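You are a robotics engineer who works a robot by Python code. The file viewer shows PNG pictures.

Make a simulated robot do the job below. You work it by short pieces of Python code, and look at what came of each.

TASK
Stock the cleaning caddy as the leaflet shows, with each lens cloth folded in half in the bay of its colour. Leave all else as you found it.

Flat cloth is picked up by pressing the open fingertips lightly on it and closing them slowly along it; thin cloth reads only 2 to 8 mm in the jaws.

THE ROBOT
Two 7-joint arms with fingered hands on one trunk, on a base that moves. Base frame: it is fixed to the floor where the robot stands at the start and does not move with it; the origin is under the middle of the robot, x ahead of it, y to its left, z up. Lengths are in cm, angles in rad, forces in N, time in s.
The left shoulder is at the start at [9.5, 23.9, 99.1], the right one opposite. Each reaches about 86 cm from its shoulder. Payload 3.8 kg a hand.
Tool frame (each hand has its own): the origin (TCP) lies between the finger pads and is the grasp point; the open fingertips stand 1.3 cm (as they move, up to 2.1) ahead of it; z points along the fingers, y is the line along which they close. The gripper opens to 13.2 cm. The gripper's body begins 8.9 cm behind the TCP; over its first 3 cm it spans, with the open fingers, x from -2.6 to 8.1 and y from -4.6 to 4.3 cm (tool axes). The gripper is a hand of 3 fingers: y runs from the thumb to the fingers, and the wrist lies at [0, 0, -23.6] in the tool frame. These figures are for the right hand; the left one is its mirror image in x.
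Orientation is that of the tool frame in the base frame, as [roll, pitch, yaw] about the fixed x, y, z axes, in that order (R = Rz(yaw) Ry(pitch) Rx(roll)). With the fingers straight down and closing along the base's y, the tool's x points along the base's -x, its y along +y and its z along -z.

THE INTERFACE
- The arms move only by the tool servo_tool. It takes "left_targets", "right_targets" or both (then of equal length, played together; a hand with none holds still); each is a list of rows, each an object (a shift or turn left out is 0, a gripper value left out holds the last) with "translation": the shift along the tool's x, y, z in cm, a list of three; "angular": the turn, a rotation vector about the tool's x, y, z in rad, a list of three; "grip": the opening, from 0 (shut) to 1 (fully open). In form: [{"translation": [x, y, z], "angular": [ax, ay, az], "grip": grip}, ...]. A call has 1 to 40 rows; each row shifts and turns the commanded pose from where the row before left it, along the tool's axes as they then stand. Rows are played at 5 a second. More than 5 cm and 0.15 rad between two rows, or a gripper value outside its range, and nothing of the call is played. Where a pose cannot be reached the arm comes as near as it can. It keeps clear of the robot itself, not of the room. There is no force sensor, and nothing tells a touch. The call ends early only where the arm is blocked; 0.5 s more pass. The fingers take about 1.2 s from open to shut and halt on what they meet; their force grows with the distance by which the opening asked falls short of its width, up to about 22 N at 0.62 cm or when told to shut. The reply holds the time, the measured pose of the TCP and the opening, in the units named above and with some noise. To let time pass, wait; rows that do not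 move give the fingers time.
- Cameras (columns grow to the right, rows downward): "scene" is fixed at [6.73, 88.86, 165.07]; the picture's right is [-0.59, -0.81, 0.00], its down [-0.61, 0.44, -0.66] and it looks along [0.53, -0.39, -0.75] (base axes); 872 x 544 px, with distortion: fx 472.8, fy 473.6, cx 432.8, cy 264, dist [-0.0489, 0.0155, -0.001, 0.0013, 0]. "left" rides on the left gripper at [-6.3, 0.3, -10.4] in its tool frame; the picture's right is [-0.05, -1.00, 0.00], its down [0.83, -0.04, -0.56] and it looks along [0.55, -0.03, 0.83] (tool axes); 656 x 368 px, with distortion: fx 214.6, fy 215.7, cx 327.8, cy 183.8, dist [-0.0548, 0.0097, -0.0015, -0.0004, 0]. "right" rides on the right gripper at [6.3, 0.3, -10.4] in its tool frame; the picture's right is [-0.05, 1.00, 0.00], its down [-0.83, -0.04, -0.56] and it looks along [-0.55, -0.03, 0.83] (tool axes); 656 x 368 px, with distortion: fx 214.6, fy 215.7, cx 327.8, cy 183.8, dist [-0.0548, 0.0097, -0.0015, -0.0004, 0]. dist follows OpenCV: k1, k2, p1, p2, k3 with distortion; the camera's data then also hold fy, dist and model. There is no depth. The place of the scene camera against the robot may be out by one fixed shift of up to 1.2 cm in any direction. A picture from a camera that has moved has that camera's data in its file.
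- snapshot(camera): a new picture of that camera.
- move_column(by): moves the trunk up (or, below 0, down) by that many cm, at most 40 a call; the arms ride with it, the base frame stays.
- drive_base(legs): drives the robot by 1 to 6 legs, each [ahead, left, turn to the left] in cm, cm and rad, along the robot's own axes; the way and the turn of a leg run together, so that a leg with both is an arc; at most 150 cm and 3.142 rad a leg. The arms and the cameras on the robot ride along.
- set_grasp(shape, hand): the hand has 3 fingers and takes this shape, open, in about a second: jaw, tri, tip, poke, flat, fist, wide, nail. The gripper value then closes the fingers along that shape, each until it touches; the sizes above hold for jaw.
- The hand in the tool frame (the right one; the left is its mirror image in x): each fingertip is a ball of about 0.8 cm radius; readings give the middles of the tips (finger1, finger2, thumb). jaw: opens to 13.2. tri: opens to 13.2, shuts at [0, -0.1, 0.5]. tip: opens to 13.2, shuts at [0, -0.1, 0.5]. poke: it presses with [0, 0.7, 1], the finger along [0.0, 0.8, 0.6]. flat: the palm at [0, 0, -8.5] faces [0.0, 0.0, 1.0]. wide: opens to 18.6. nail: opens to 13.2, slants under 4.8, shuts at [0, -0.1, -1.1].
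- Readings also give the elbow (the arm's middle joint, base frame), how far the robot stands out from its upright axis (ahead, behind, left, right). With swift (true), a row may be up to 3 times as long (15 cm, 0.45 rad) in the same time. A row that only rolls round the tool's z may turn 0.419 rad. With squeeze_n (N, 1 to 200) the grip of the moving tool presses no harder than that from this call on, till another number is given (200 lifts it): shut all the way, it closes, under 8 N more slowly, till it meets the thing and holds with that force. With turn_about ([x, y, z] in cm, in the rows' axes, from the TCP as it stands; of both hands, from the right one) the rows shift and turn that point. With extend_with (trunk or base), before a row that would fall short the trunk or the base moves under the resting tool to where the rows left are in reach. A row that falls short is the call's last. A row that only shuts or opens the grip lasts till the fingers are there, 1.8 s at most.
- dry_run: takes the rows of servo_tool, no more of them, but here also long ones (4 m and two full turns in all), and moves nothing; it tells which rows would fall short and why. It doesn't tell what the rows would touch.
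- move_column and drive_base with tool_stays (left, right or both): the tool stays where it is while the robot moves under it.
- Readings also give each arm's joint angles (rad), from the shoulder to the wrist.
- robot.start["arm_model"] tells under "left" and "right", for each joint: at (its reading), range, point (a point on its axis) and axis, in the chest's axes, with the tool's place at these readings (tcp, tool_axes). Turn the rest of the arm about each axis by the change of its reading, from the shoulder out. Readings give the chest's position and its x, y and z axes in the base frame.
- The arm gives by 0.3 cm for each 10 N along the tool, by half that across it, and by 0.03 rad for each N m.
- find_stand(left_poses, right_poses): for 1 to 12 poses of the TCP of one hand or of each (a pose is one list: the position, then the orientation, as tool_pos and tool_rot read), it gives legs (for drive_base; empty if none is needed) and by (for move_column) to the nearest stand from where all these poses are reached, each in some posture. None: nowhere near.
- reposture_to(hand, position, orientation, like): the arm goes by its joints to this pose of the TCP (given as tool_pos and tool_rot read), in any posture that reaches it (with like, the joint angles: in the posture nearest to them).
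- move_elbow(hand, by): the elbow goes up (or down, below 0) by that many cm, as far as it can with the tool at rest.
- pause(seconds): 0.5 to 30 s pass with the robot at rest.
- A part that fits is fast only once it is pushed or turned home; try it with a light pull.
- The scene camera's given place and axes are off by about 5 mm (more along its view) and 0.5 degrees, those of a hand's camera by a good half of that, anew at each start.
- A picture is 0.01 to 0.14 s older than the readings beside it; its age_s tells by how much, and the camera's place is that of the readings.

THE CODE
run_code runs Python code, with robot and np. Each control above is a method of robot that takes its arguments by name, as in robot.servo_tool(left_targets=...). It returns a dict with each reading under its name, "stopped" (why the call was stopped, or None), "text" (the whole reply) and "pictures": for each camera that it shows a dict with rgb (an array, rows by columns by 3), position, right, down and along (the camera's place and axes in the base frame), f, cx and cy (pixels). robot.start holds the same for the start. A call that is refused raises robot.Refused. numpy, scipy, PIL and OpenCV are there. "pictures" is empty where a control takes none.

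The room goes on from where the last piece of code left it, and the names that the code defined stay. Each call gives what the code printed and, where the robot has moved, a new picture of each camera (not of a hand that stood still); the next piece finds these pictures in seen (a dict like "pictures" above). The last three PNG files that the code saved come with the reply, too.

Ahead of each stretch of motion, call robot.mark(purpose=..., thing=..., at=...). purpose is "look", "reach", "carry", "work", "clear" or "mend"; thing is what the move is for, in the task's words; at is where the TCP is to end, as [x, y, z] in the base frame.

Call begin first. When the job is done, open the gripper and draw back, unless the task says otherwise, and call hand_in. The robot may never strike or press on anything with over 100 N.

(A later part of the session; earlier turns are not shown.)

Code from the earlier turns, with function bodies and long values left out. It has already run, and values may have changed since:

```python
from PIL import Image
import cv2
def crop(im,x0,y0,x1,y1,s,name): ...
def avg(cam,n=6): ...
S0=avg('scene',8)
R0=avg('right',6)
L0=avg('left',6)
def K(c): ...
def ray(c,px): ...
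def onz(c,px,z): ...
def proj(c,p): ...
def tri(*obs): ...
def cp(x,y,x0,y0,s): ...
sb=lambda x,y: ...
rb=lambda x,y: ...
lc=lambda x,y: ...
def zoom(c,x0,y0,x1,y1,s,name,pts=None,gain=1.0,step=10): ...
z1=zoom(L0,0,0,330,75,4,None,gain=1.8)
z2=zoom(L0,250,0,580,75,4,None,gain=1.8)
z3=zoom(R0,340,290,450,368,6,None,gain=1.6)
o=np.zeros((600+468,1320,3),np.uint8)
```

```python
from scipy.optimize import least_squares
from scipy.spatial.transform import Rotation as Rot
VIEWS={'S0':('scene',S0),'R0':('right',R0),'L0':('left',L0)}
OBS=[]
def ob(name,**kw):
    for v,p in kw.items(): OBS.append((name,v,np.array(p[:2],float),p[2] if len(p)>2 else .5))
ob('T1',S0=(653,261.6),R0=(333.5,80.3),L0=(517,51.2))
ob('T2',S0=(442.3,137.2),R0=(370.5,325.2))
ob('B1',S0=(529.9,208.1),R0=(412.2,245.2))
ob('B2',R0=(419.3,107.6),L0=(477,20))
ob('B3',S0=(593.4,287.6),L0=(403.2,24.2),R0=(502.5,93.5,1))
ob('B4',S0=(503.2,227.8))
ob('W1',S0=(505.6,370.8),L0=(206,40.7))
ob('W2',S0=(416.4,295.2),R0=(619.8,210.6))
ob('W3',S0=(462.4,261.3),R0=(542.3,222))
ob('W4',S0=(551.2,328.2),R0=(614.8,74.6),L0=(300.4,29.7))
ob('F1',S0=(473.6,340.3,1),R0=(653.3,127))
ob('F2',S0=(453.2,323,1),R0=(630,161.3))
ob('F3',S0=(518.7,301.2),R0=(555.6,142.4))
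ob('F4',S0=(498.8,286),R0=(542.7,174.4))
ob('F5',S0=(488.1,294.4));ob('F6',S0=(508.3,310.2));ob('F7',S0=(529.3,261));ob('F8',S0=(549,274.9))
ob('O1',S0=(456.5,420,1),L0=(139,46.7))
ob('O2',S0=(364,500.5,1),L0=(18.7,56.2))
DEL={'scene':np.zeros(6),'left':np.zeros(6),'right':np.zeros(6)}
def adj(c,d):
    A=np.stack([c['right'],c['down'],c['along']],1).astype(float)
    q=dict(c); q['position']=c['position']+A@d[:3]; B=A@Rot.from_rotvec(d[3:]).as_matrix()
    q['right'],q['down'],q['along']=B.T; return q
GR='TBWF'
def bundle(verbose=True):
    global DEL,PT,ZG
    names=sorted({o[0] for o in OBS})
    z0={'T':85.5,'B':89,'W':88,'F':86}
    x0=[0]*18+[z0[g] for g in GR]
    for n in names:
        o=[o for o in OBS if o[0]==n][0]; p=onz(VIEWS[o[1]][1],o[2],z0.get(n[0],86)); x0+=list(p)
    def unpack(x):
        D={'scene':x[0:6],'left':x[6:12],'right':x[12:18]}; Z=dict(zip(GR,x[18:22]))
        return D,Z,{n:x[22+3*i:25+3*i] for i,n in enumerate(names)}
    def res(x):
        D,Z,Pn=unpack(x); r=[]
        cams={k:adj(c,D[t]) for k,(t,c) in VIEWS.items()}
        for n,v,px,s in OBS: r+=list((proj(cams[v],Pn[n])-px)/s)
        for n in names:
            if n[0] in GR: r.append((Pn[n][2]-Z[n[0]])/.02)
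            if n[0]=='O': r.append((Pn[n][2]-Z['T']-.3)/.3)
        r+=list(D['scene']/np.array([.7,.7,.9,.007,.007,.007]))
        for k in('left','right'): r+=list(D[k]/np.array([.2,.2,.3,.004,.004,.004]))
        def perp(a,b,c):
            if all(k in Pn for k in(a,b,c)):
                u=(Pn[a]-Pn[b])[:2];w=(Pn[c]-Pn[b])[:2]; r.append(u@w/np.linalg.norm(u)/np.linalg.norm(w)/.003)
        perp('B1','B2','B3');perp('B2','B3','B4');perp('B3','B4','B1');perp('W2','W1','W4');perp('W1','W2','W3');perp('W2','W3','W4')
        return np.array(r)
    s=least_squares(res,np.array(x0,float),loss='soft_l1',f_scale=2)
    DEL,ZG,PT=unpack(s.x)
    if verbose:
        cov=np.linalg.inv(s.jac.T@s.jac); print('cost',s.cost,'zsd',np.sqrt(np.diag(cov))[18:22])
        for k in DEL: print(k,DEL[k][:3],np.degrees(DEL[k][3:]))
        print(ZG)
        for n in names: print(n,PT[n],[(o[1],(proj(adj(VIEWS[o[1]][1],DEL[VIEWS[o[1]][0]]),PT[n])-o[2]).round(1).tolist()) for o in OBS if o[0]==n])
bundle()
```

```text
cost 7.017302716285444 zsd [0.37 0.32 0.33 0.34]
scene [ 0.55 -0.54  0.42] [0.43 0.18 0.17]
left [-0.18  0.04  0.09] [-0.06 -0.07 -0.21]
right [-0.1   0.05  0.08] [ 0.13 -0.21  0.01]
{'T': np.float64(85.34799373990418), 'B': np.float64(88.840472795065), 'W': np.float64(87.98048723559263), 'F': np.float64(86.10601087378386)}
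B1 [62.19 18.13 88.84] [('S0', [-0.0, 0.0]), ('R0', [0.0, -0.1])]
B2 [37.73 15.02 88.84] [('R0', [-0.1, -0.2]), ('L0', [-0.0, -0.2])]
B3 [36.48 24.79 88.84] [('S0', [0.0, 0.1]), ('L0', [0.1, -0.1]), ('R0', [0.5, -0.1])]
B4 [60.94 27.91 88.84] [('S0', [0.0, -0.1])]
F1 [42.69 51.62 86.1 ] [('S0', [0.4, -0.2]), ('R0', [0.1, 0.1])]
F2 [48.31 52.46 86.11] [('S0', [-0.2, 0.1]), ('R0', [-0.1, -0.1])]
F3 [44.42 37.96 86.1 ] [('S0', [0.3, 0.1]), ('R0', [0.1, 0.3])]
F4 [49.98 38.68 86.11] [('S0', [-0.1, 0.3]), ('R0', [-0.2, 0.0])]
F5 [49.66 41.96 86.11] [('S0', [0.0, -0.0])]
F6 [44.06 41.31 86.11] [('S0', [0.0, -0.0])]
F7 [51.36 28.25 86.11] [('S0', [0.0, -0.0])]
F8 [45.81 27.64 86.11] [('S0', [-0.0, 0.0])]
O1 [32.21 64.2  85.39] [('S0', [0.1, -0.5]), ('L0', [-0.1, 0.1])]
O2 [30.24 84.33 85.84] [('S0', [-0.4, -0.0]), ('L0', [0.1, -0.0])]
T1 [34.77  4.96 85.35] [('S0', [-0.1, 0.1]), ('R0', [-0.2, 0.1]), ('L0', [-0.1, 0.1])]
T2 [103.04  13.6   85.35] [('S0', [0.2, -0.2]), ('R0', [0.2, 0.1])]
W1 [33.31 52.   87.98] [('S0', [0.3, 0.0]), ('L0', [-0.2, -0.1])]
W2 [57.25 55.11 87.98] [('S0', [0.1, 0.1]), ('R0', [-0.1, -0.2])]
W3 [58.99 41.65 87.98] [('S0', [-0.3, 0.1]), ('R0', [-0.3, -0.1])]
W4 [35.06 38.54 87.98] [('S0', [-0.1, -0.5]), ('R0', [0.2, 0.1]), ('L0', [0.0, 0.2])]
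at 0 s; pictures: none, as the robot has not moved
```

```python
SC=adj(S0,DEL['scene']); ZT=ZG['T']; TH=0.1265
def topdown(c,z,x0,x1,y0,y1,s,name,gain=1.4,th=0.0,pts=None):
    # picture: up = +x, left = +y (in a frame turned by th)
    xs=np.arange(x1,x0,-1/s); ys=np.arange(y1,y0,-1/s); X,Y=np.meshgrid(xs,ys,indexing='ij')
    Xw=X*np.cos(th)-Y*np.sin(th);Yw=X*np.sin(th)+Y*np.cos(th)
    Pw=np.stack([Xw,Yw,np.full_like(X,z)],-1).reshape(-1,3)
    d=Pw-c['position'];zz=d@c['along'];u=d@c['right']/zz;v=d@c['down']/zz
    k1,k2,p1,p2,k3=c['dist'];r2=u*u+v*v;f=1+k1*r2+k2*r2*r2
    U=(u*f+2*p1*u*v+p2*(r2+2*u*u))*c['f']+c['cx'];V=(v*f+p1*(r2+2*v*v)+2*p2*u*v)*c['fy']+c['cy']
    U[zz<0.1]=-10
    im=cv2.remap(c['rgb'],U.reshape(X.shape).astype(np.float32),V.reshape(X.shape).astype(np.float32),cv2.INTER_CUBIC)
    im=np.clip(im.astype(np.float32)*gain,0,255).astype(np.uint8)
    st=10 if (x1-x0)>45 else 5 if (x1-x0)>16 else 1
    ov=im.copy()
    for x in range(int(np.ceil(x0/st))*st,int(x1)+1,st):
        r=int(round((x1-x)*s)); cv2.line(ov,(0,r),(im.shape[1],r),(0,255,255),1); cv2.putText(im,str(x),(2,r-2),0,.45,(255,255,255),1)
    for y in range(int(np.ceil(y0/st))*st,int(y1)+1,st):
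        r=int(round((y1-y)*s)); cv2.line(ov,(r,0),(r,im.shape[0]),(0,255,255),1); cv2.putText(im,str(y),(r+2,12),0,.45,(255,255,255),1)
    im=cv2.addWeighted(im,.75,ov,.25,0)
    if pts is not None:
        for p in pts: cv2.circle(im,(int(round((y1-p[1])*s)),int(round((x1-p[0])*s))),3,(255,0,255),-1)
    if name: Image.fromarray(im).save(name)
    return im
topdown(SC,ZT,15,110,-5,135,10,'a.png',th=TH)
def W2T(p): 
    p=np.array(p,float);q=p.copy();c,s=np.cos(TH),np.sin(TH);q[...,0]=c*p[...,0]+s*p[...,1];q[...,1]=-s*p[...,0]+c*p[...,1];return q
def T2W(p): 
    p=np.array(p,float);q=p.copy();c,s=np.cos(TH),np.sin(TH);q[...,0]=c*p[...,0]-s*p[...,1];q[...,1]=s*p[...,0]+c*p[...,1];return q
for n in PT: print(n,W2T(PT[n]))
topdown(SC,ZG['B'],36,66,7,24,36,'b.png',th=TH)
```

```text
B1 [63.98 10.13 88.84]
B2 [39.32 10.14 88.84]
B3 [39.32 19.99 88.84]
B4 [63.98 20.   88.84]
F1 [48.86 45.82 86.1 ]
F2 [54.54 45.95 86.11]
F3 [48.85 32.05 86.1 ]
F4 [54.46 32.07 86.11]
F5 [54.56 35.36 86.11]
F6 [48.92 35.42 86.11]
F7 [54.52 21.54 86.11]
F8 [48.93 21.64 86.11]
O1 [40.05 59.62 85.39]
O2 [40.64 79.84 85.84]
T1 [35.12  0.53 85.35]
T2 [103.93   0.5   85.35]
W1 [39.61 47.39 87.98]
W2 [63.74 47.44 87.98]
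W3 [63.77 33.87 87.98]
W4 [39.64 33.81 87.98]
at 0 s; pictures: a.png, b.png
```

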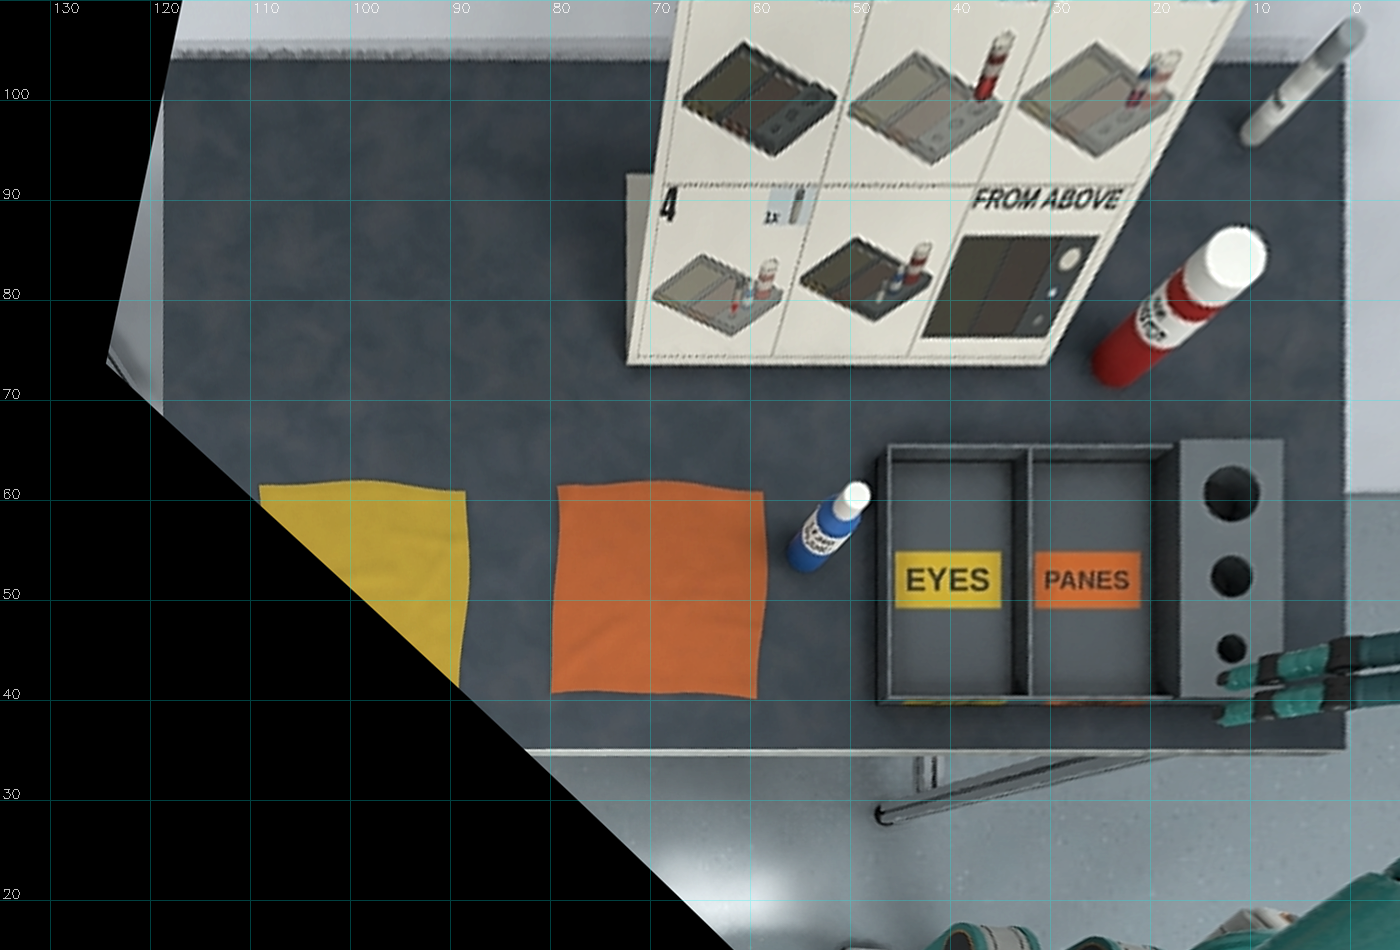

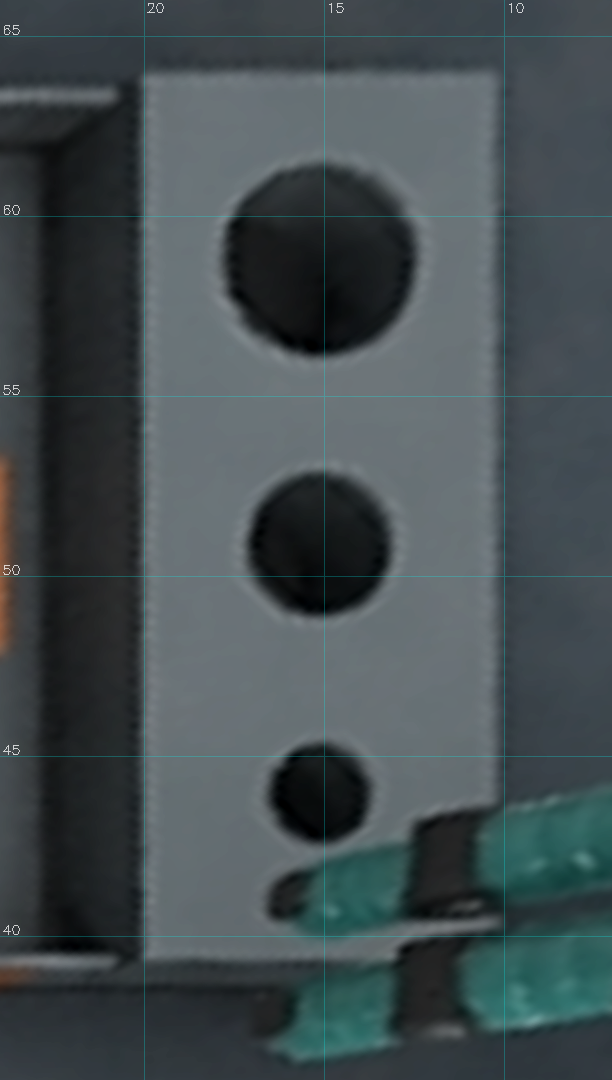

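```python
HOLE={'red':(T2W([58.83,15.1,ZG['B']]),2.7),'blue':(T2W([50.9,15.1,ZG['B']]),2.02),'tube':(T2W([44.0,15.1,ZG['B']]),1.42)}
def circ(c,r,n=36):
    a=np.linspace(0,2*np.pi,n,endpoint=False); return np.array(c)+np.stack([r*np.cos(a),r*np.sin(a),0*a],1)
def fitcyl(top_c,top_w,bot_low,bot_w,r0):
    def res(x):
        t=proj(SC,circ([x[0],x[1],x[2]],x[3],360)); b=proj(SC,circ([x[0],x[1],ZT],x[4],360))
        return [(t[:,0].max()+t[:,0].min())/2-top_c[0],(t[:,1].max()+t[:,1].min())/2-top_c[1],np.ptp(t[:,0])-top_w,(b[:,0].max()+b[:,0].min())/2-bot_low[0],b[:,1].max()-bot_low[1],np.ptp(b[:,0])-bot_w]
    p=onz(SC,bot_low,ZT); s=least_squares(res,[p[0],p[1],95,r0,r0]); print(s.x,W2T(s.x[:3]),s.fun); return s.x
red=fitcyl((464.5,183.3),23,(462.1,231.7),21,2.5)
blue=fitcyl((420.7,317.2),13.4,(421.5,358.4),20,1.8)
tube=fitcyl((437.2,132.1),9.4,(436.9,163.3),9.4,1.2)
RC=adj(R0,DEL['right']);LC=adj(L0,DEL['left'])
print('tube top',tri((SC,(437.2,132.1)),(RC,(412.2,348.3))))
print('leaflet', W2T(onz(SC,(291,344),ZT)),W2T(onz(SC,(442,239.5),ZT)))
# leaflet top corners lie at the same table y as the lower ones
for px,yy in(((211.5,208),72.4),((394.5,117.5),30.5)):
    o,d=ray(SC,px);o=W2T(o);d=W2T(d);print(o+d*(yy-o[1])/d[1])
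print('table leg',W2T(onz(SC,(555,418),0)),'toes',W2T(onz(SC,(607,488),0)),W2T(onz(SC,(624,470),0)),W2T(onz(LC,(362,94),0)),W2T(onz(LC,(416,97),0)))
zoom(S0,520,40,872,544,2.4 and 2,'a.png',gain=1.4,step=50)
zoom(L0,200,40,656,368,3,'b.png',gain=1.4,step=50)
```

```text
[70.27 32.47 98.02  2.58  2.56] [73.8  23.35 98.02] [ 0.1   0.01 -0.   -0.11 -0.01  0.  ]
[47.41 60.87 96.24  1.19  1.95] [54.71 54.4  96.24] [-0.14  0.   -0.    0.15 -0.    0.  ]
[94.68 21.9  94.51  1.25  1.32] [96.69  9.78 94.51] [-0.02 -0.    0.    0.03  0.   -0.  ]
tube top (array([94.48, 22.03, 94.64]), [0.01, 0.01])
leaflet [73.38 72.29 85.35] [73.45 30.51 85.35]
[ 86.99  72.4  112.3 ]
[ 88.42  30.5  111.11]
table leg [39.19  4.59  0.  ] toes [12.22 11.87  0.  ] [11.43  2.67  0.  ] [12.62 13.64  0.  ] [  9.19 -16.25   0.  ]
at 0 s; pictures: a.png, b.png
```

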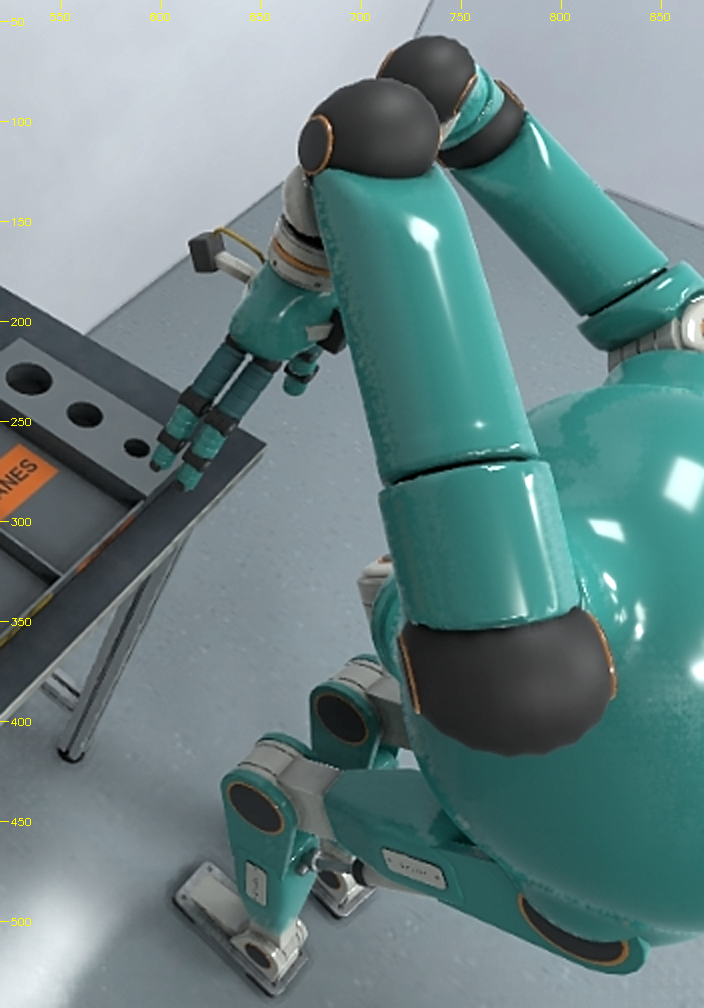

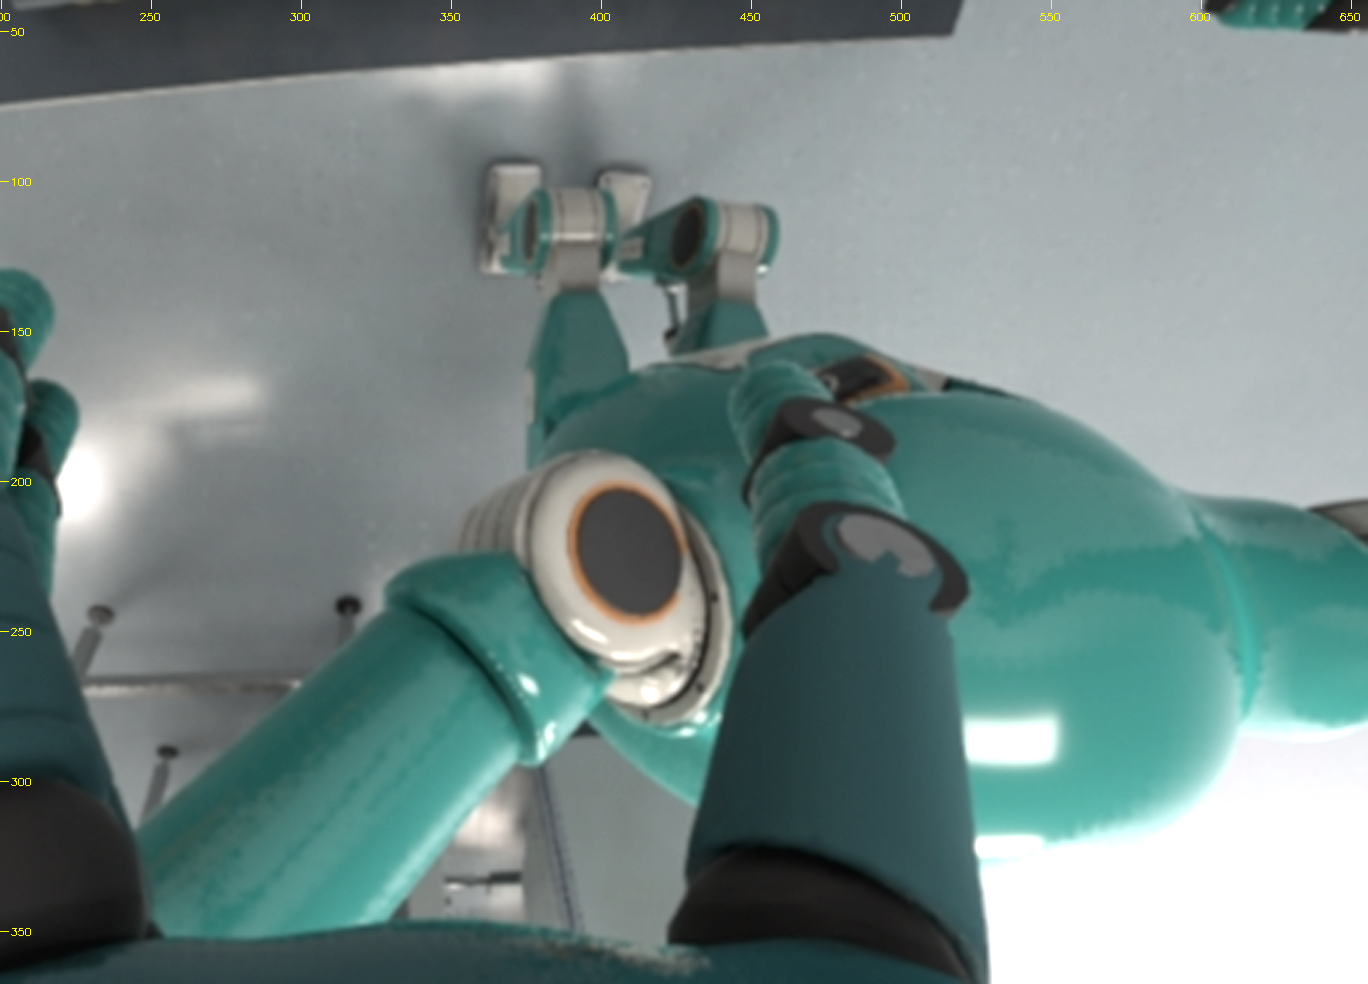

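```python
AM=robot.start['arm_model']
def rpy2R(r): return Rot.from_euler('xyz',r).as_matrix()
def R2rpy(R): return Rot.from_matrix(R).as_euler('xyz')
def rv(v): return Rot.from_rotvec(v).as_matrix()
def Rz(a): return rv([0,0,a])
def fk(h,q,full=False):
    m=AM[h]; R=np.eye(3);t=np.zeros(3);pts=[];axs=[]
    for i in range(7):
        a=np.array(m['axis'][i]);a=a/np.linalg.norm(a);p=np.array(m['point'][i])
        pts.append(R@p+t);axs.append(R@a)
        Ri=rv(a*(q[i]-m['at'][i])); t=t+R@(p-Ri@p); R=R@Ri
    P=R@np.array(m['tcp'])+t; Rt=R@np.array(m['tool_axes']).T
    return (P,Rt,np.array(pts),np.array(axs)) if full else (P,Rt)
st=robot.start
for h in('left','right'):
    C=np.array(st['chest axes']).T; P_,R_=fk(h,st[h+'_joint angles']); print(C@P_+st['chest position'],R2rpy(C@R_))
RD=np.diag([-1.,1,-1])
def tool(yaw=0,tilt=0,tdir=0):
    # fingers down, turned by yaw, then leaned so that the fingers point toward the bearing tdir
    return rv(np.array([np.sin(tdir),-np.cos(tdir),0])*tilt)@Rz(yaw)@RD
print(tool(0,.5,0)[:,2])
def pose(p,R): return [float(x) for x in list(p)+list(R2rpy(R))]
for name,ps in dict(red=[pose([70.27,32.47,96],tool(TH))],tube=[pose([94.6,21.95,93],tool(TH))],tube45=[pose([94.6,21.95,93],tool(TH,.78,TH))],hole=[pose(T2W([44,15.1,97]),tool(TH))]).items():
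    for h in('left','right'):
        try:
            r=robot.find_stand(**{h+'_poses':ps}); print(name,h,r['text'])
        except Exception as e: print(name,h,'ERR',e)
```

```text
[ 27.65  34.22 113.1 ] [ 3.14 -0.    3.14]
[ 37.04   4.23 104.26] [-3.14 -0.    3.14]
[ 0.48  0.   -0.88]
red left legs: [[7.5, 0.0, 0.0], [0.0, 0.0, -0.524]]
by: 0.0
red right legs: [[7.5, 30.0, 0.0], [0.0, 0.0, 0.524]]
by: 0.0
tube left legs: [[45.0, -22.5, 0.0]]
by: 0.0
tube right legs: [[67.5, -7.5, 0.0], [0.0, 0.0, 0.524]]
by: 10.0
tube45 left legs: [[30.0, -22.5, 0.0]]
by: 0.0
tube45 right legs: [[15.0, 37.5, 0.0], [0.0, 0.0, 0.262]]
by: 10.0
hole left legs: []
by: 0.0
hole right legs: [[0.0, 15.0, 0.0]]
by: 0.0
at 0 s; pictures: scene
```

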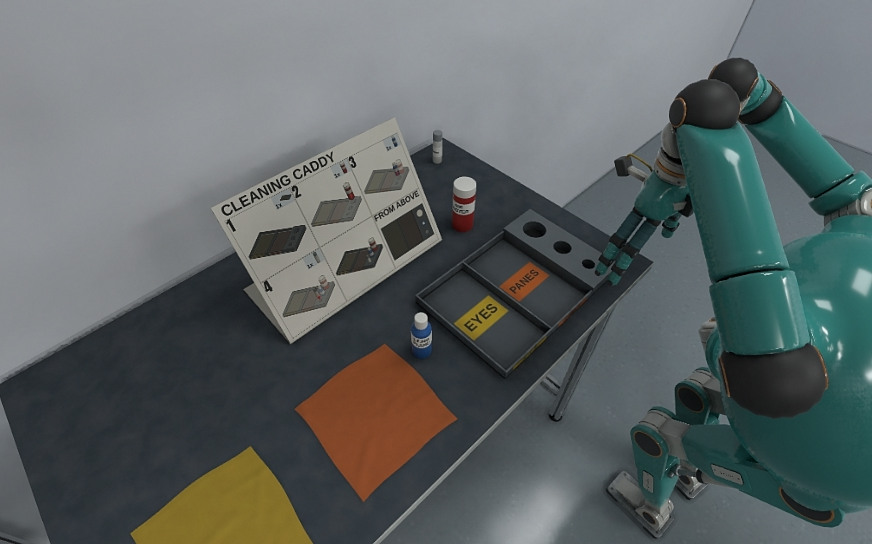

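```python
LAST=robot.start
def show(r,keys=None):
    global LAST
    LAST=r
    print('t',r.get('clock'),'stopped:',r['stopped'])
    for h in('left','right'):
        print(h,'W',np.array(r[h+'_tool_pos']),'T',W2T(r[h+'_tool_pos']),'rot',np.round(r[h+'_tool_rot'],3).tolist(),'w',r[h+'_width'],'q',r[h+'_joint angles'],'elbow',r[h+'_elbow'],'tips',r[h+'_fingertips'])
    print('base',r['robot x, y, heading'],'out',r['stands out'],'chest',r['chest position'],r['chest axes'],r['trunk travel left (down, up)'])
robot.mark(purpose='reach',thing='red bottle',at=[70.3,32.5,96.8])
r=robot.move_column(by=18,tool_stays='both'); show(r); print(r['text'])
```

```text
t 4.8 stopped: None
left W [ 27.57  34.1  113.09] T [ 31.65  30.35 113.09] rot [-3.141, -0.001, -3.141] w 13.2 q [0.857, 1.744, -0.119, 2.217, -1.044, 1.88, -0.654] elbow [8.63, 54.67, 126.07] tips [[-1.26, 7.4, 0.5], [1.16, 7.4, 0.54], [-0.03, -7.55, 0.32]]
right W [ 36.93   4.28 104.17] T [ 37.17  -0.41 104.17] rot [3.14, -0.002, 3.138] w 13.2 q [1.808, 0.531, -1.194, 1.731, 1.738, -1.648, 0.026] elbow [34.66, -25.29, 125.12] tips [[1.23, 7.37, 0.51], [-1.13, 7.42, 0.49], [0.06, -7.53, 0.39]]
base [-0.38, -0.3, -0.002] out [43.0, 28.0, 61.9, 32.2] chest [-1.36, -0.06, 118.02] [[0.99, 0.0, -0.1409], [0.0, 1.0, 0.0], [0.1409, 0.0, 0.99]] [-48.0, 0.2]
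clock: 4.8
left_tool_pos: [27.57, 34.1, 113.09]
left_tool_rot: [-3.141, -0.001, -3.141]
left_width: 13.2
left_shape: jaw
left_fingertips: [[-1.26, 7.4, 0.5], [1.16, 7.4, 0.54], [-0.03, -7.55, 0.32]]
left_joint angles: [0.857, 1.744, -0.119, 2.217, -1.044, 1.88, -0.654]
left_elbow: [8.63, 54.67, 126.07]
right_tool_pos: [36.93, 4.28, 104.17]
right_tool_rot: [3.14, -0.002, 3.138]
right_width: 13.2
right_shape: jaw
right_fingertips: [[1.23, 7.37, 0.51], [-1.13, 7.42, 0.49], [0.06, -7.53, 0.39]]
right_joint angles: [1.808, 0.531, -1.194, 1.731, 1.738, -1.648, 0.026]
right_elbow: [34.66, -25.29, 125.12]
trunk travel left (down, up): [-48.0, 0.2]
robot x, y, heading: [-0.38, -0.3, -0.002]
stands out: [43.0, 28.0, 61.9, 32.2]
chest position: [-1.36, -0.06, 118.02]
chest axes: [[0.99, 0.0, -0.1409], [0.0, 1.0, 0.0], [0.1409, 0.0, 0.99]]
at 5 s; pictures: scene
```

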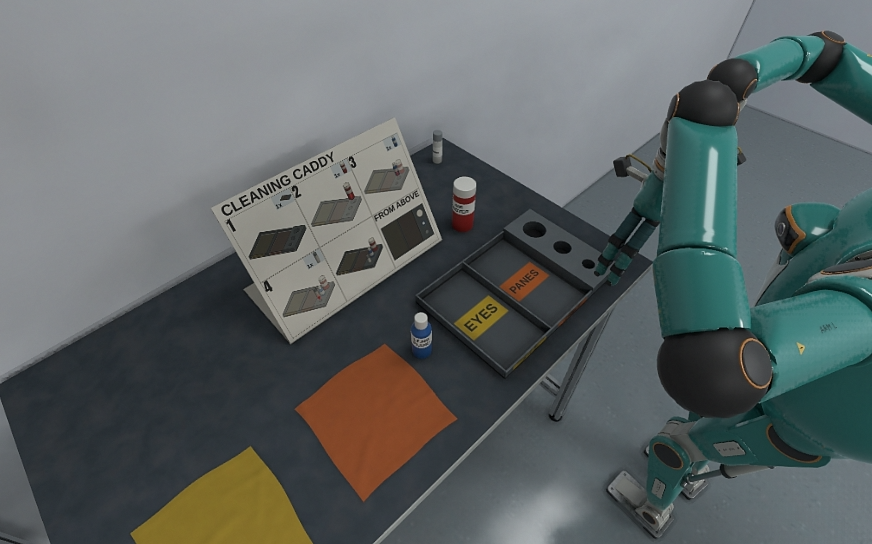

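```python
S1=avg('scene',2);L1=avg('left',2)
c=adj(L1,DEL['left'])
z=zoom(L1,200,40,656,368,3,None,gain=1.4,step=50)
for x,col in((10,(255,0,0)),(15,(255,255,0)),(20,(0,0,255))):
    for zz in(85,):
        p=proj(c,[[x,y,zz] for y in np.linspace(-25,25,26)])
        for q in p: cv2.circle(z,(int((q[0]-200)*3),int((q[1]-40)*3)),2,col,-1)
Image.fromarray(z).save('a.png')
CH0=np.array([-0.98,0.24,118.02]);CR0=np.array([[0.99,0,-0.1409],[0,1,0],[0.1409,0,0.99]]).T
def chest_at(bT):  # base in the table frame: x,y,heading
    p=T2W([bT[0],bT[1],0]);R=Rz(bT[2]+TH); return p+R@CH0,R@CR0
def ik(h,p,R,ch,q0,w=1e-3):
    lo,hi=np.array(AM[h]['range']).T; cp_,cR=ch; pc=cR.T@(np.array(p)-cp_);Rc=cR.T@R; mid=(lo+hi)/2
    def res(q):
        P_,R_=fk(h,q); return np.r_[P_-pc,30*Rot.from_matrix(R_@Rc.T).as_rotvec(),0.05*(q-q0),0.3*((q-mid)/((hi-lo)/2))**5]
    s=least_squares(res,np.clip(q0,lo+1e-3,hi-1e-3),bounds=(lo,hi),max_nfev=60)
    q=s.x; return q,np.linalg.norm(s.fun[:6]),np.min(np.minimum(q-lo,hi-q))
qR=np.array(LAST['right_joint angles']);qL=np.array(LAST['left_joint angles'])
for b in[(20,32,0),(20,32,.25),(22,30,.35),(18,34,.5)]:
    ch=chest_at(b); sh=ch[0]+ch[1]@np.array([3.3,-23.2,3.5]); print(b,'shoulder',W2T(sh))
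    for nm,p,R in[('red',[73.8,23.35,97],tool(TH)),('redup',[73.8,23.35,104],tool(TH)),('h1',[58.8,15.1,102],tool(TH)),('blue',[54.7,54.4,95],tool(TH)),('h2',[50.9,15.1,100],tool(TH))]+[('tube%d'%t,[96.7,9.8,93],tool(TH,np.radians(t),TH)) for t in(20,30,35,40,45)]+[('h3',[44,15.1,97],tool(TH+a,.6,TH+a)) for a in(0,.6,1.2)]:
        q,e,m=ik('right',T2W(p),R,ch,qR); print('  ',nm,q,round(e,2),round(m,2))
```

```text
(20, 32, 0) shoulder [ 22.78   9.04 121.02]
   red [ 1.79  0.71 -1.55  1.32  1.8  -1.4  -0.62] 0.0 0.6
   redup [ 1.93  0.73 -1.58  1.29  1.93 -1.48 -0.66] 0.0 0.53
   h1 [ 1.88  1.2  -1.54  2.08  1.85 -1.39 -0.34] 0.0 0.43
   blue [ 1.99 -0.04 -1.49  1.14  1.83 -1.37 -0.03] 0.0 0.36
   h2 [ 1.82  1.27 -1.48  2.38  1.78 -1.36 -0.11] 0.01 0.13
   tube20 [ 1.61  0.39 -1.22  0.19  1.46 -1.11 -1.44] 2.59 0.16
   tube30 [ 1.56  0.49 -1.28  0.42  1.42 -0.97 -1.28] 0.01 0.38
   tube35 [ 1.52  0.61 -1.32  0.7   1.3  -0.89 -1.07] 0.0 0.67
   tube40 [ 1.49  0.68 -1.35  0.86  1.18 -0.81 -0.9 ] 0.0 0.83
   tube45 [ 1.47  0.73 -1.37  0.98  1.02 -0.74 -0.73] 0.0 0.94
   h3 [ 1.49  0.67 -1.28  2.51  1.17 -2.01  0.56] 11.95 0.0
   h3 [ 0.38  0.88 -0.    2.51  1.3  -1.74 -1.19] 11.1 0.0
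   h3 [ 0.2   1.26  0.    2.51  1.65 -1.28 -1.82] 5.02 0.0
(20, 32, 0.25) shoulder [ 28.37  10.44 121.02]
   red [ 1.72  1.09 -1.54  1.64  1.77 -1.38 -0.45] 0.0 0.63
   redup [ 1.89  1.12 -1.6   1.61  1.9  -1.45 -0.49] 0.0 0.55
   h1 [ 1.79  1.56 -1.49  2.3   1.84 -1.41 -0.23] 0.0 0.21
   blue [ 1.91  0.25 -1.52  1.41  1.78 -1.35  0.19] 0.0 0.65
   h2 [ 0.84  1.15 -0.31  2.51  1.74 -2.01  0.11] 0.88 0.0
   tube20 [ 1.46  0.92 -1.29  0.76  1.48 -1.15 -1.14] 0.0 0.73
   tube30 [ 1.4   1.06 -1.31  1.08  1.31 -0.98 -0.89] 0.0 1.02
   tube35 [ 1.37  1.1  -1.32  1.19  1.19 -0.91 -0.76] 0.0 1.1
   tube40 [ 1.34  1.14 -1.33  1.29  1.05 -0.85 -0.62] 0.0 1.16
   tube45 [ 1.31  1.16 -1.33  1.36  0.89 -0.8  -0.48] 0.0 1.15
   h3 [ 2.97 -0.24 -2.19  2.51  1.46 -0.48  1.62] 14.37 0.0
   h3 [-1.15  1.74  1.03  2.51  1.55 -0.71 -1.17] 13.48 0.0
   h3 [-1.15  1.62  0.95  2.51  1.92 -0.7  -2.11] 7.37 0.0
(22, 30, 0.35) shoulder [ 32.48   9.39 121.02]
   red [ 1.7   1.22 -1.53  1.81  1.75 -1.36 -0.31] 0.0 0.64
   redup [ 1.88  1.25 -1.59  1.77  1.89 -1.45 -0.35] 0.0 0.56
   h1 [ 1.46  1.62 -1.08  2.43  1.84 -1.5  -0.06] 0.01 0.08
   blue [ 1.9   0.3  -1.52  1.47  1.77 -1.34  0.3 ] 0.0 0.66
   h2 [ 0.84  1.17 -0.29  2.51  1.82 -2.01  0.23] 3.78 0.0
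   tube20 [ 1.4   1.17 -1.31  1.12  1.46 -1.14 -0.91] 0.0 0.87
   tube30 [ 1.34  1.26 -1.32  1.35  1.25 -0.99 -0.69] 0.0 1.01
   tube35 [ 1.31  1.29 -1.32  1.44  1.12 -0.93 -0.56] 0.0 1.07
   tube40 [ 1.28  1.32 -1.32  1.52  0.97 -0.89 -0.43] 0.0 1.0
   tube45 [ 1.24  1.33 -1.32  1.58  0.8  -0.86 -0.3 ] 0.0 0.93
   h3 [ 2.97 -0.35 -1.77  2.51  1.73 -0.79  1.85] 13.59 0.0
   h3 [-1.15  1.59  0.96  2.51  1.63 -0.72 -1.3 ] 17.0 0.0
   h3 [-1.15  1.47  0.88  2.51  1.96 -0.74 -2.22] 10.8 0.0
(18, 34, 0.5) shoulder [ 31.45  15.18 121.02]
   red [ 1.57  1.51 -1.49  1.83  1.75 -1.37 -0.43] 0.0 0.64
   redup [ 1.81  1.54 -1.58  1.8   1.87 -1.48 -0.47] 0.0 0.53
   h1 [ 0.7   2.09 -0.51  2.39  1.97 -1.28 -0.38] 0.01 0.12
   blue [ 1.83  0.62 -1.54  1.7   1.74 -1.33  0.35] 0.0 0.68
   h2 [ 0.23  2.57 -0.3   2.51  2.3  -0.8  -0.61] 3.14 0.0
   tube20 [ 1.25  1.35 -1.24  1.03  1.55 -1.1  -1.07] 0.0 0.91
   tube30 [ 1.21  1.47 -1.29  1.28  1.39 -0.89 -0.84] 0.0 1.1
   tube35 [ 1.19  1.51 -1.32  1.37  1.27 -0.8  -0.7 ] 0.0 1.06
   tube40 [ 1.16  1.54 -1.34  1.45  1.1  -0.73 -0.54] 0.0 1.03
   tube45 [ 1.12  1.56 -1.34  1.52  0.91 -0.68 -0.35] 0.0 0.99
   h3 [ 2.14 -0.4  -2.02  2.51  1.6  -1.43  2.24] 17.26 0.0
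   h3 [-1.15  0.69  0.92  2.51  1.77 -0.99 -2.02] 13.9 0.0
   h3 [ 1.26  2.57 -2.01  2.51  2.47 -0.56 -3.  ] 8.97 0.0
at 5 s; pictures: a.png
```

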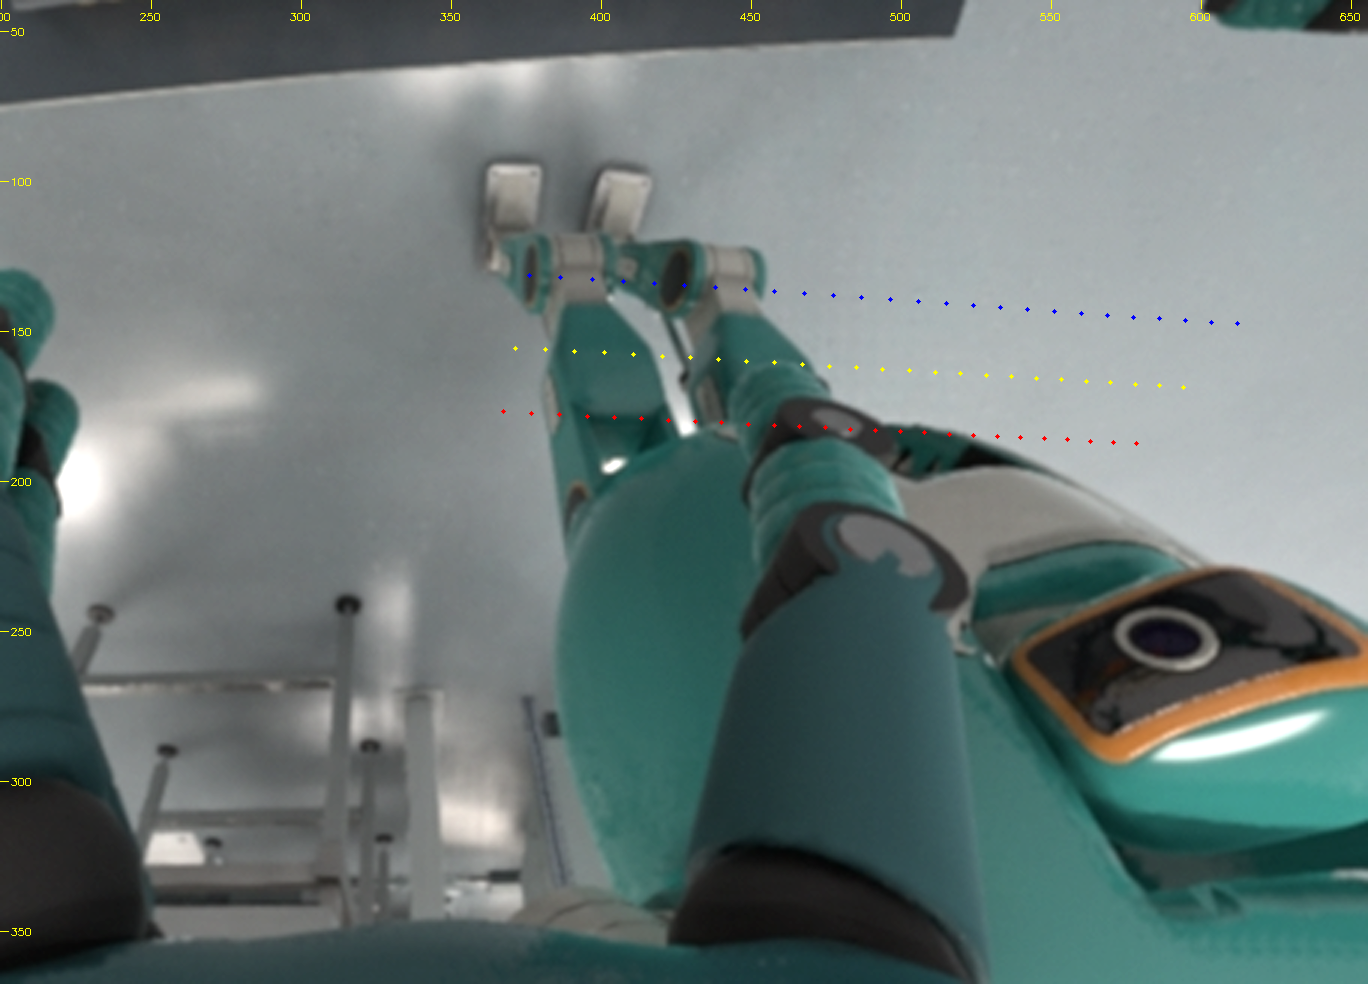

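```python
def leg_to(bT):
    x,y,a=LAST['robot x, y, heading']; p=T2W([bT[0],bT[1],0]); w=bT[2]+TH-a
    d=Rz(-a)@(p-np.array([x,y,0]))
    V=np.eye(2) if abs(w)<1e-4 else np.array([[np.sin(w),-(1-np.cos(w))],[1-np.cos(w),np.sin(w)]])/w
    v=np.linalg.solve(V,d[:2]); return [float(v[0]),float(v[1]),float(w)]
def cur(h): return np.array(LAST[h+'_tool_pos'],float),rpy2R(LAST[h+'_tool_rot'])
from scipy.interpolate import CubicSpline, PchipInterpolator
def plan(h,wps,n=None,v=3.5,w=0.11,start=None,ease=True):
    """wps: list of (pos,R or None,grip or None); smooth path through them; gives poses per row"""
    p0,R0_=start if start is not None else cur(h)
    g0=min(1,max(0,GRIP[h]))
    Ps=[p0];Rs=[R0_];Gs=[g0]
    for p,R,g in wps:
        Ps.append(np.array(p,float));Rs.append(Rs[-1] if R is None else R);Gs.append(Gs[-1] if g is None else g)
    seg=[max(np.linalg.norm(Ps[i+1]-Ps[i])/v,Rot.from_matrix(Rs[i].T@Rs[i+1]).magnitude()/w,1e-3) for i in range(len(Ps)-1)]
    s=np.r_[0,np.cumsum(seg)]
    f=PchipInterpolator(s,np.array(Ps)) if len(Ps)>2 else (lambda u:np.array([np.interp(u,s,np.array(Ps)[:,k]) for k in range(3)]).T)
    from scipy.spatial.transform import Slerp
    sl=Slerp(s,Rot.from_matrix(Rs))
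    if n is None: n=int(np.ceil(s[-1]))+(2 if ease else 0)
    wt=np.ones(n)
    if ease and n>=4: wt[0]=wt[-1]=.35; wt[1]=wt[-2]=.75
    u=np.minimum(np.cumsum(wt)/wt.sum()*s[-1],s[-1])
    return [(p0,R0_,g0)]+list(zip(f(u),sl(u).as_matrix(),np.interp(u,s,Gs)))
def rows(poses):
    out=[]
    for (p,R,g),(p2,R2,g2) in zip(poses[:-1],poses[1:]):
        d={'translation':[float(x) for x in R.T@(p2-p)],'angular':[float(x) for x in Rot.from_matrix(R.T@R2).as_rotvec()]}
        if abs(g2-g)>1e-6: d['grip']=float(np.clip(g2,0,1))
        out.append(d)
    return out
GRIP={'left':1.0,'right':1.0}; CMD={}
def go(dry=False,quiet=False,kw={},**pl):
    a={h+'_targets':rows(p) for h,p in pl.items()}
    if dry:
        r=robot.dry_run(**a); print(r['text']); return r
    r=robot.servo_tool(**a,**kw)
    for h,p in pl.items(): GRIP[h]=p[-1][2]; CMD[h]=(p[-1][0],p[-1][1])
    global LAST; LAST=r
    if not quiet: show(r)
    if r['stopped']: print('STOPPED',r['text'])
    return r
lg=leg_to((16,33,0)); print(lg)
r=robot.drive_base(legs=[lg]); show(r)
```

```text
[14.25592843212575, 34.25854784408486, 0.1285]
t 8.4 stopped: None
left W [ 34.52  71.82 113.23] T [ 43.31  66.89 113.23] rot [3.141, 0.0, -3.009] w 13.2 q [0.857, 1.747, -0.115, 2.217, -1.042, 1.88, -0.654] elbow [13.31, 89.32, 126.39] tips [[-1.26, 7.4, 0.5], [1.16, 7.4, 0.54], [-0.03, -7.55, 0.32]]
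right W [ 47.73  43.38 104.35] T [ 52.82  37.01 104.35] rot [3.141, 0.002, -3.014] w 13.2 q [1.81, 0.531, -1.192, 1.733, 1.74, -1.649, 0.028] elbow [49.28, 13.7, 125.02] tips [[1.23, 7.37, 0.51], [-1.13, 7.42, 0.49], [0.06, -7.53, 0.39]]
base [11.58, 34.38, 0.132] out [42.8, 28.0, 61.8, 32.3] chest [10.27, 34.04, 118.03] [[0.9815, 0.1308, -0.14], [-0.132, 0.9913, 0.0008], [0.1389, 0.0177, 0.9901]] [-47.8, 0.4]
at 8 s; pictures: scene, right, left
```

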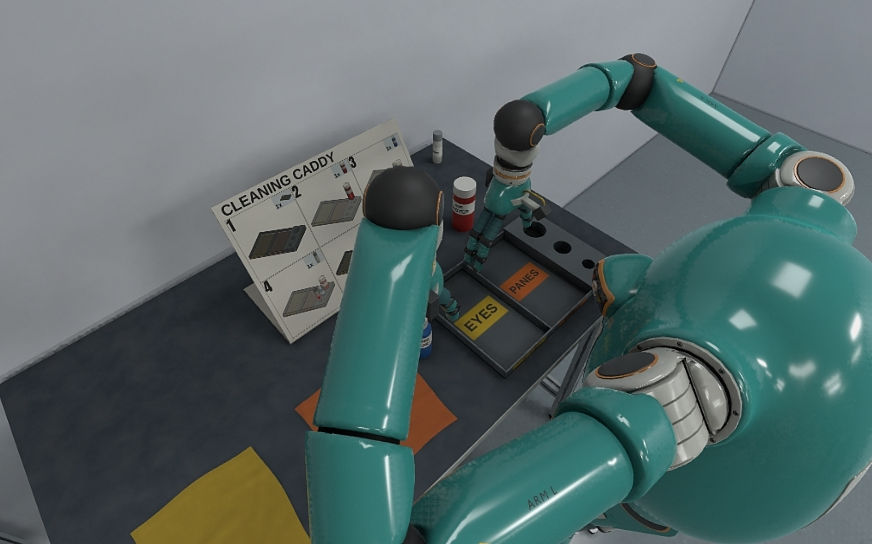

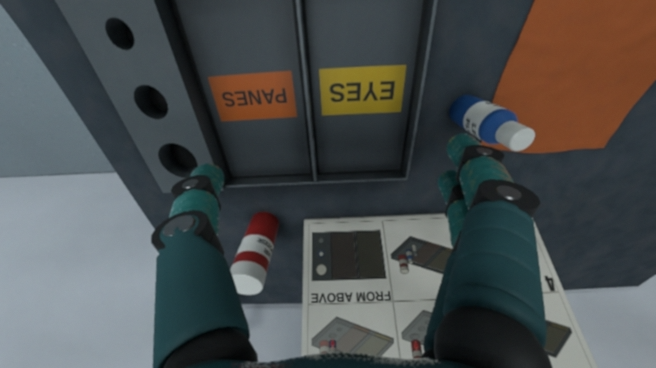

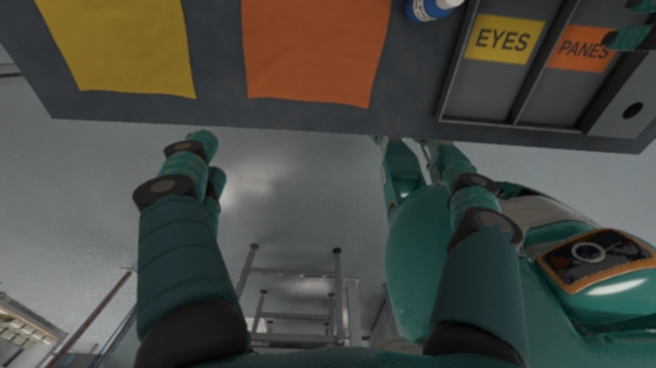

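```python
def avg(cam,n=4):
    ims=[];ps=[]
    for i in range(n):
        r=robot.snapshot(camera=cam); p=r['pictures'][cam]; ims.append(p['rgb'].astype(np.float32)); ps.append(p)
    q=dict(p); q['rgb']=np.clip(np.mean(ims,0)+.5,0,255).astype(np.uint8)
    for k in('position','right','down','along'): q[k]=np.mean([x[k] for x in ps],0)
    q['pos_sd']=np.std([x['position'] for x in ps],0); q['cam']=cam
    return q
R2=avg('right');L2=avg('left'); print(R2['pos_sd'])
def pred(c,cam): 
    cc=adj(c,DEL[cam]); pts=[PT[n] for n in PT]
    for k,(p,r_) in HOLE.items(): pts+=list(circ(p,r_,12))
    for b in(red,blue): pts+=list(circ(b[:3],b[3],12))+list(circ([b[0],b[1],ZT],b[4],12))
    pts=np.array(pts); pts=pts[(pts-cc['position'])@cc['along']>2]
    return proj(cc,pts)
zoom(R2,90,0,330,300,4,'a.png',pts=pred(R2,'right'),gain=1.5)
zoom(R2,290,0,560,230,5,'b.png',pts=pred(R2,'right'),gain=1.5)
zoom(L2,350,0,656,170,4,'c.png',pts=pred(L2,'left'),gain=1.7)
```

```text
[0. 0. 0.]
at 8 s; pictures: a.png, b.png, c.png
```

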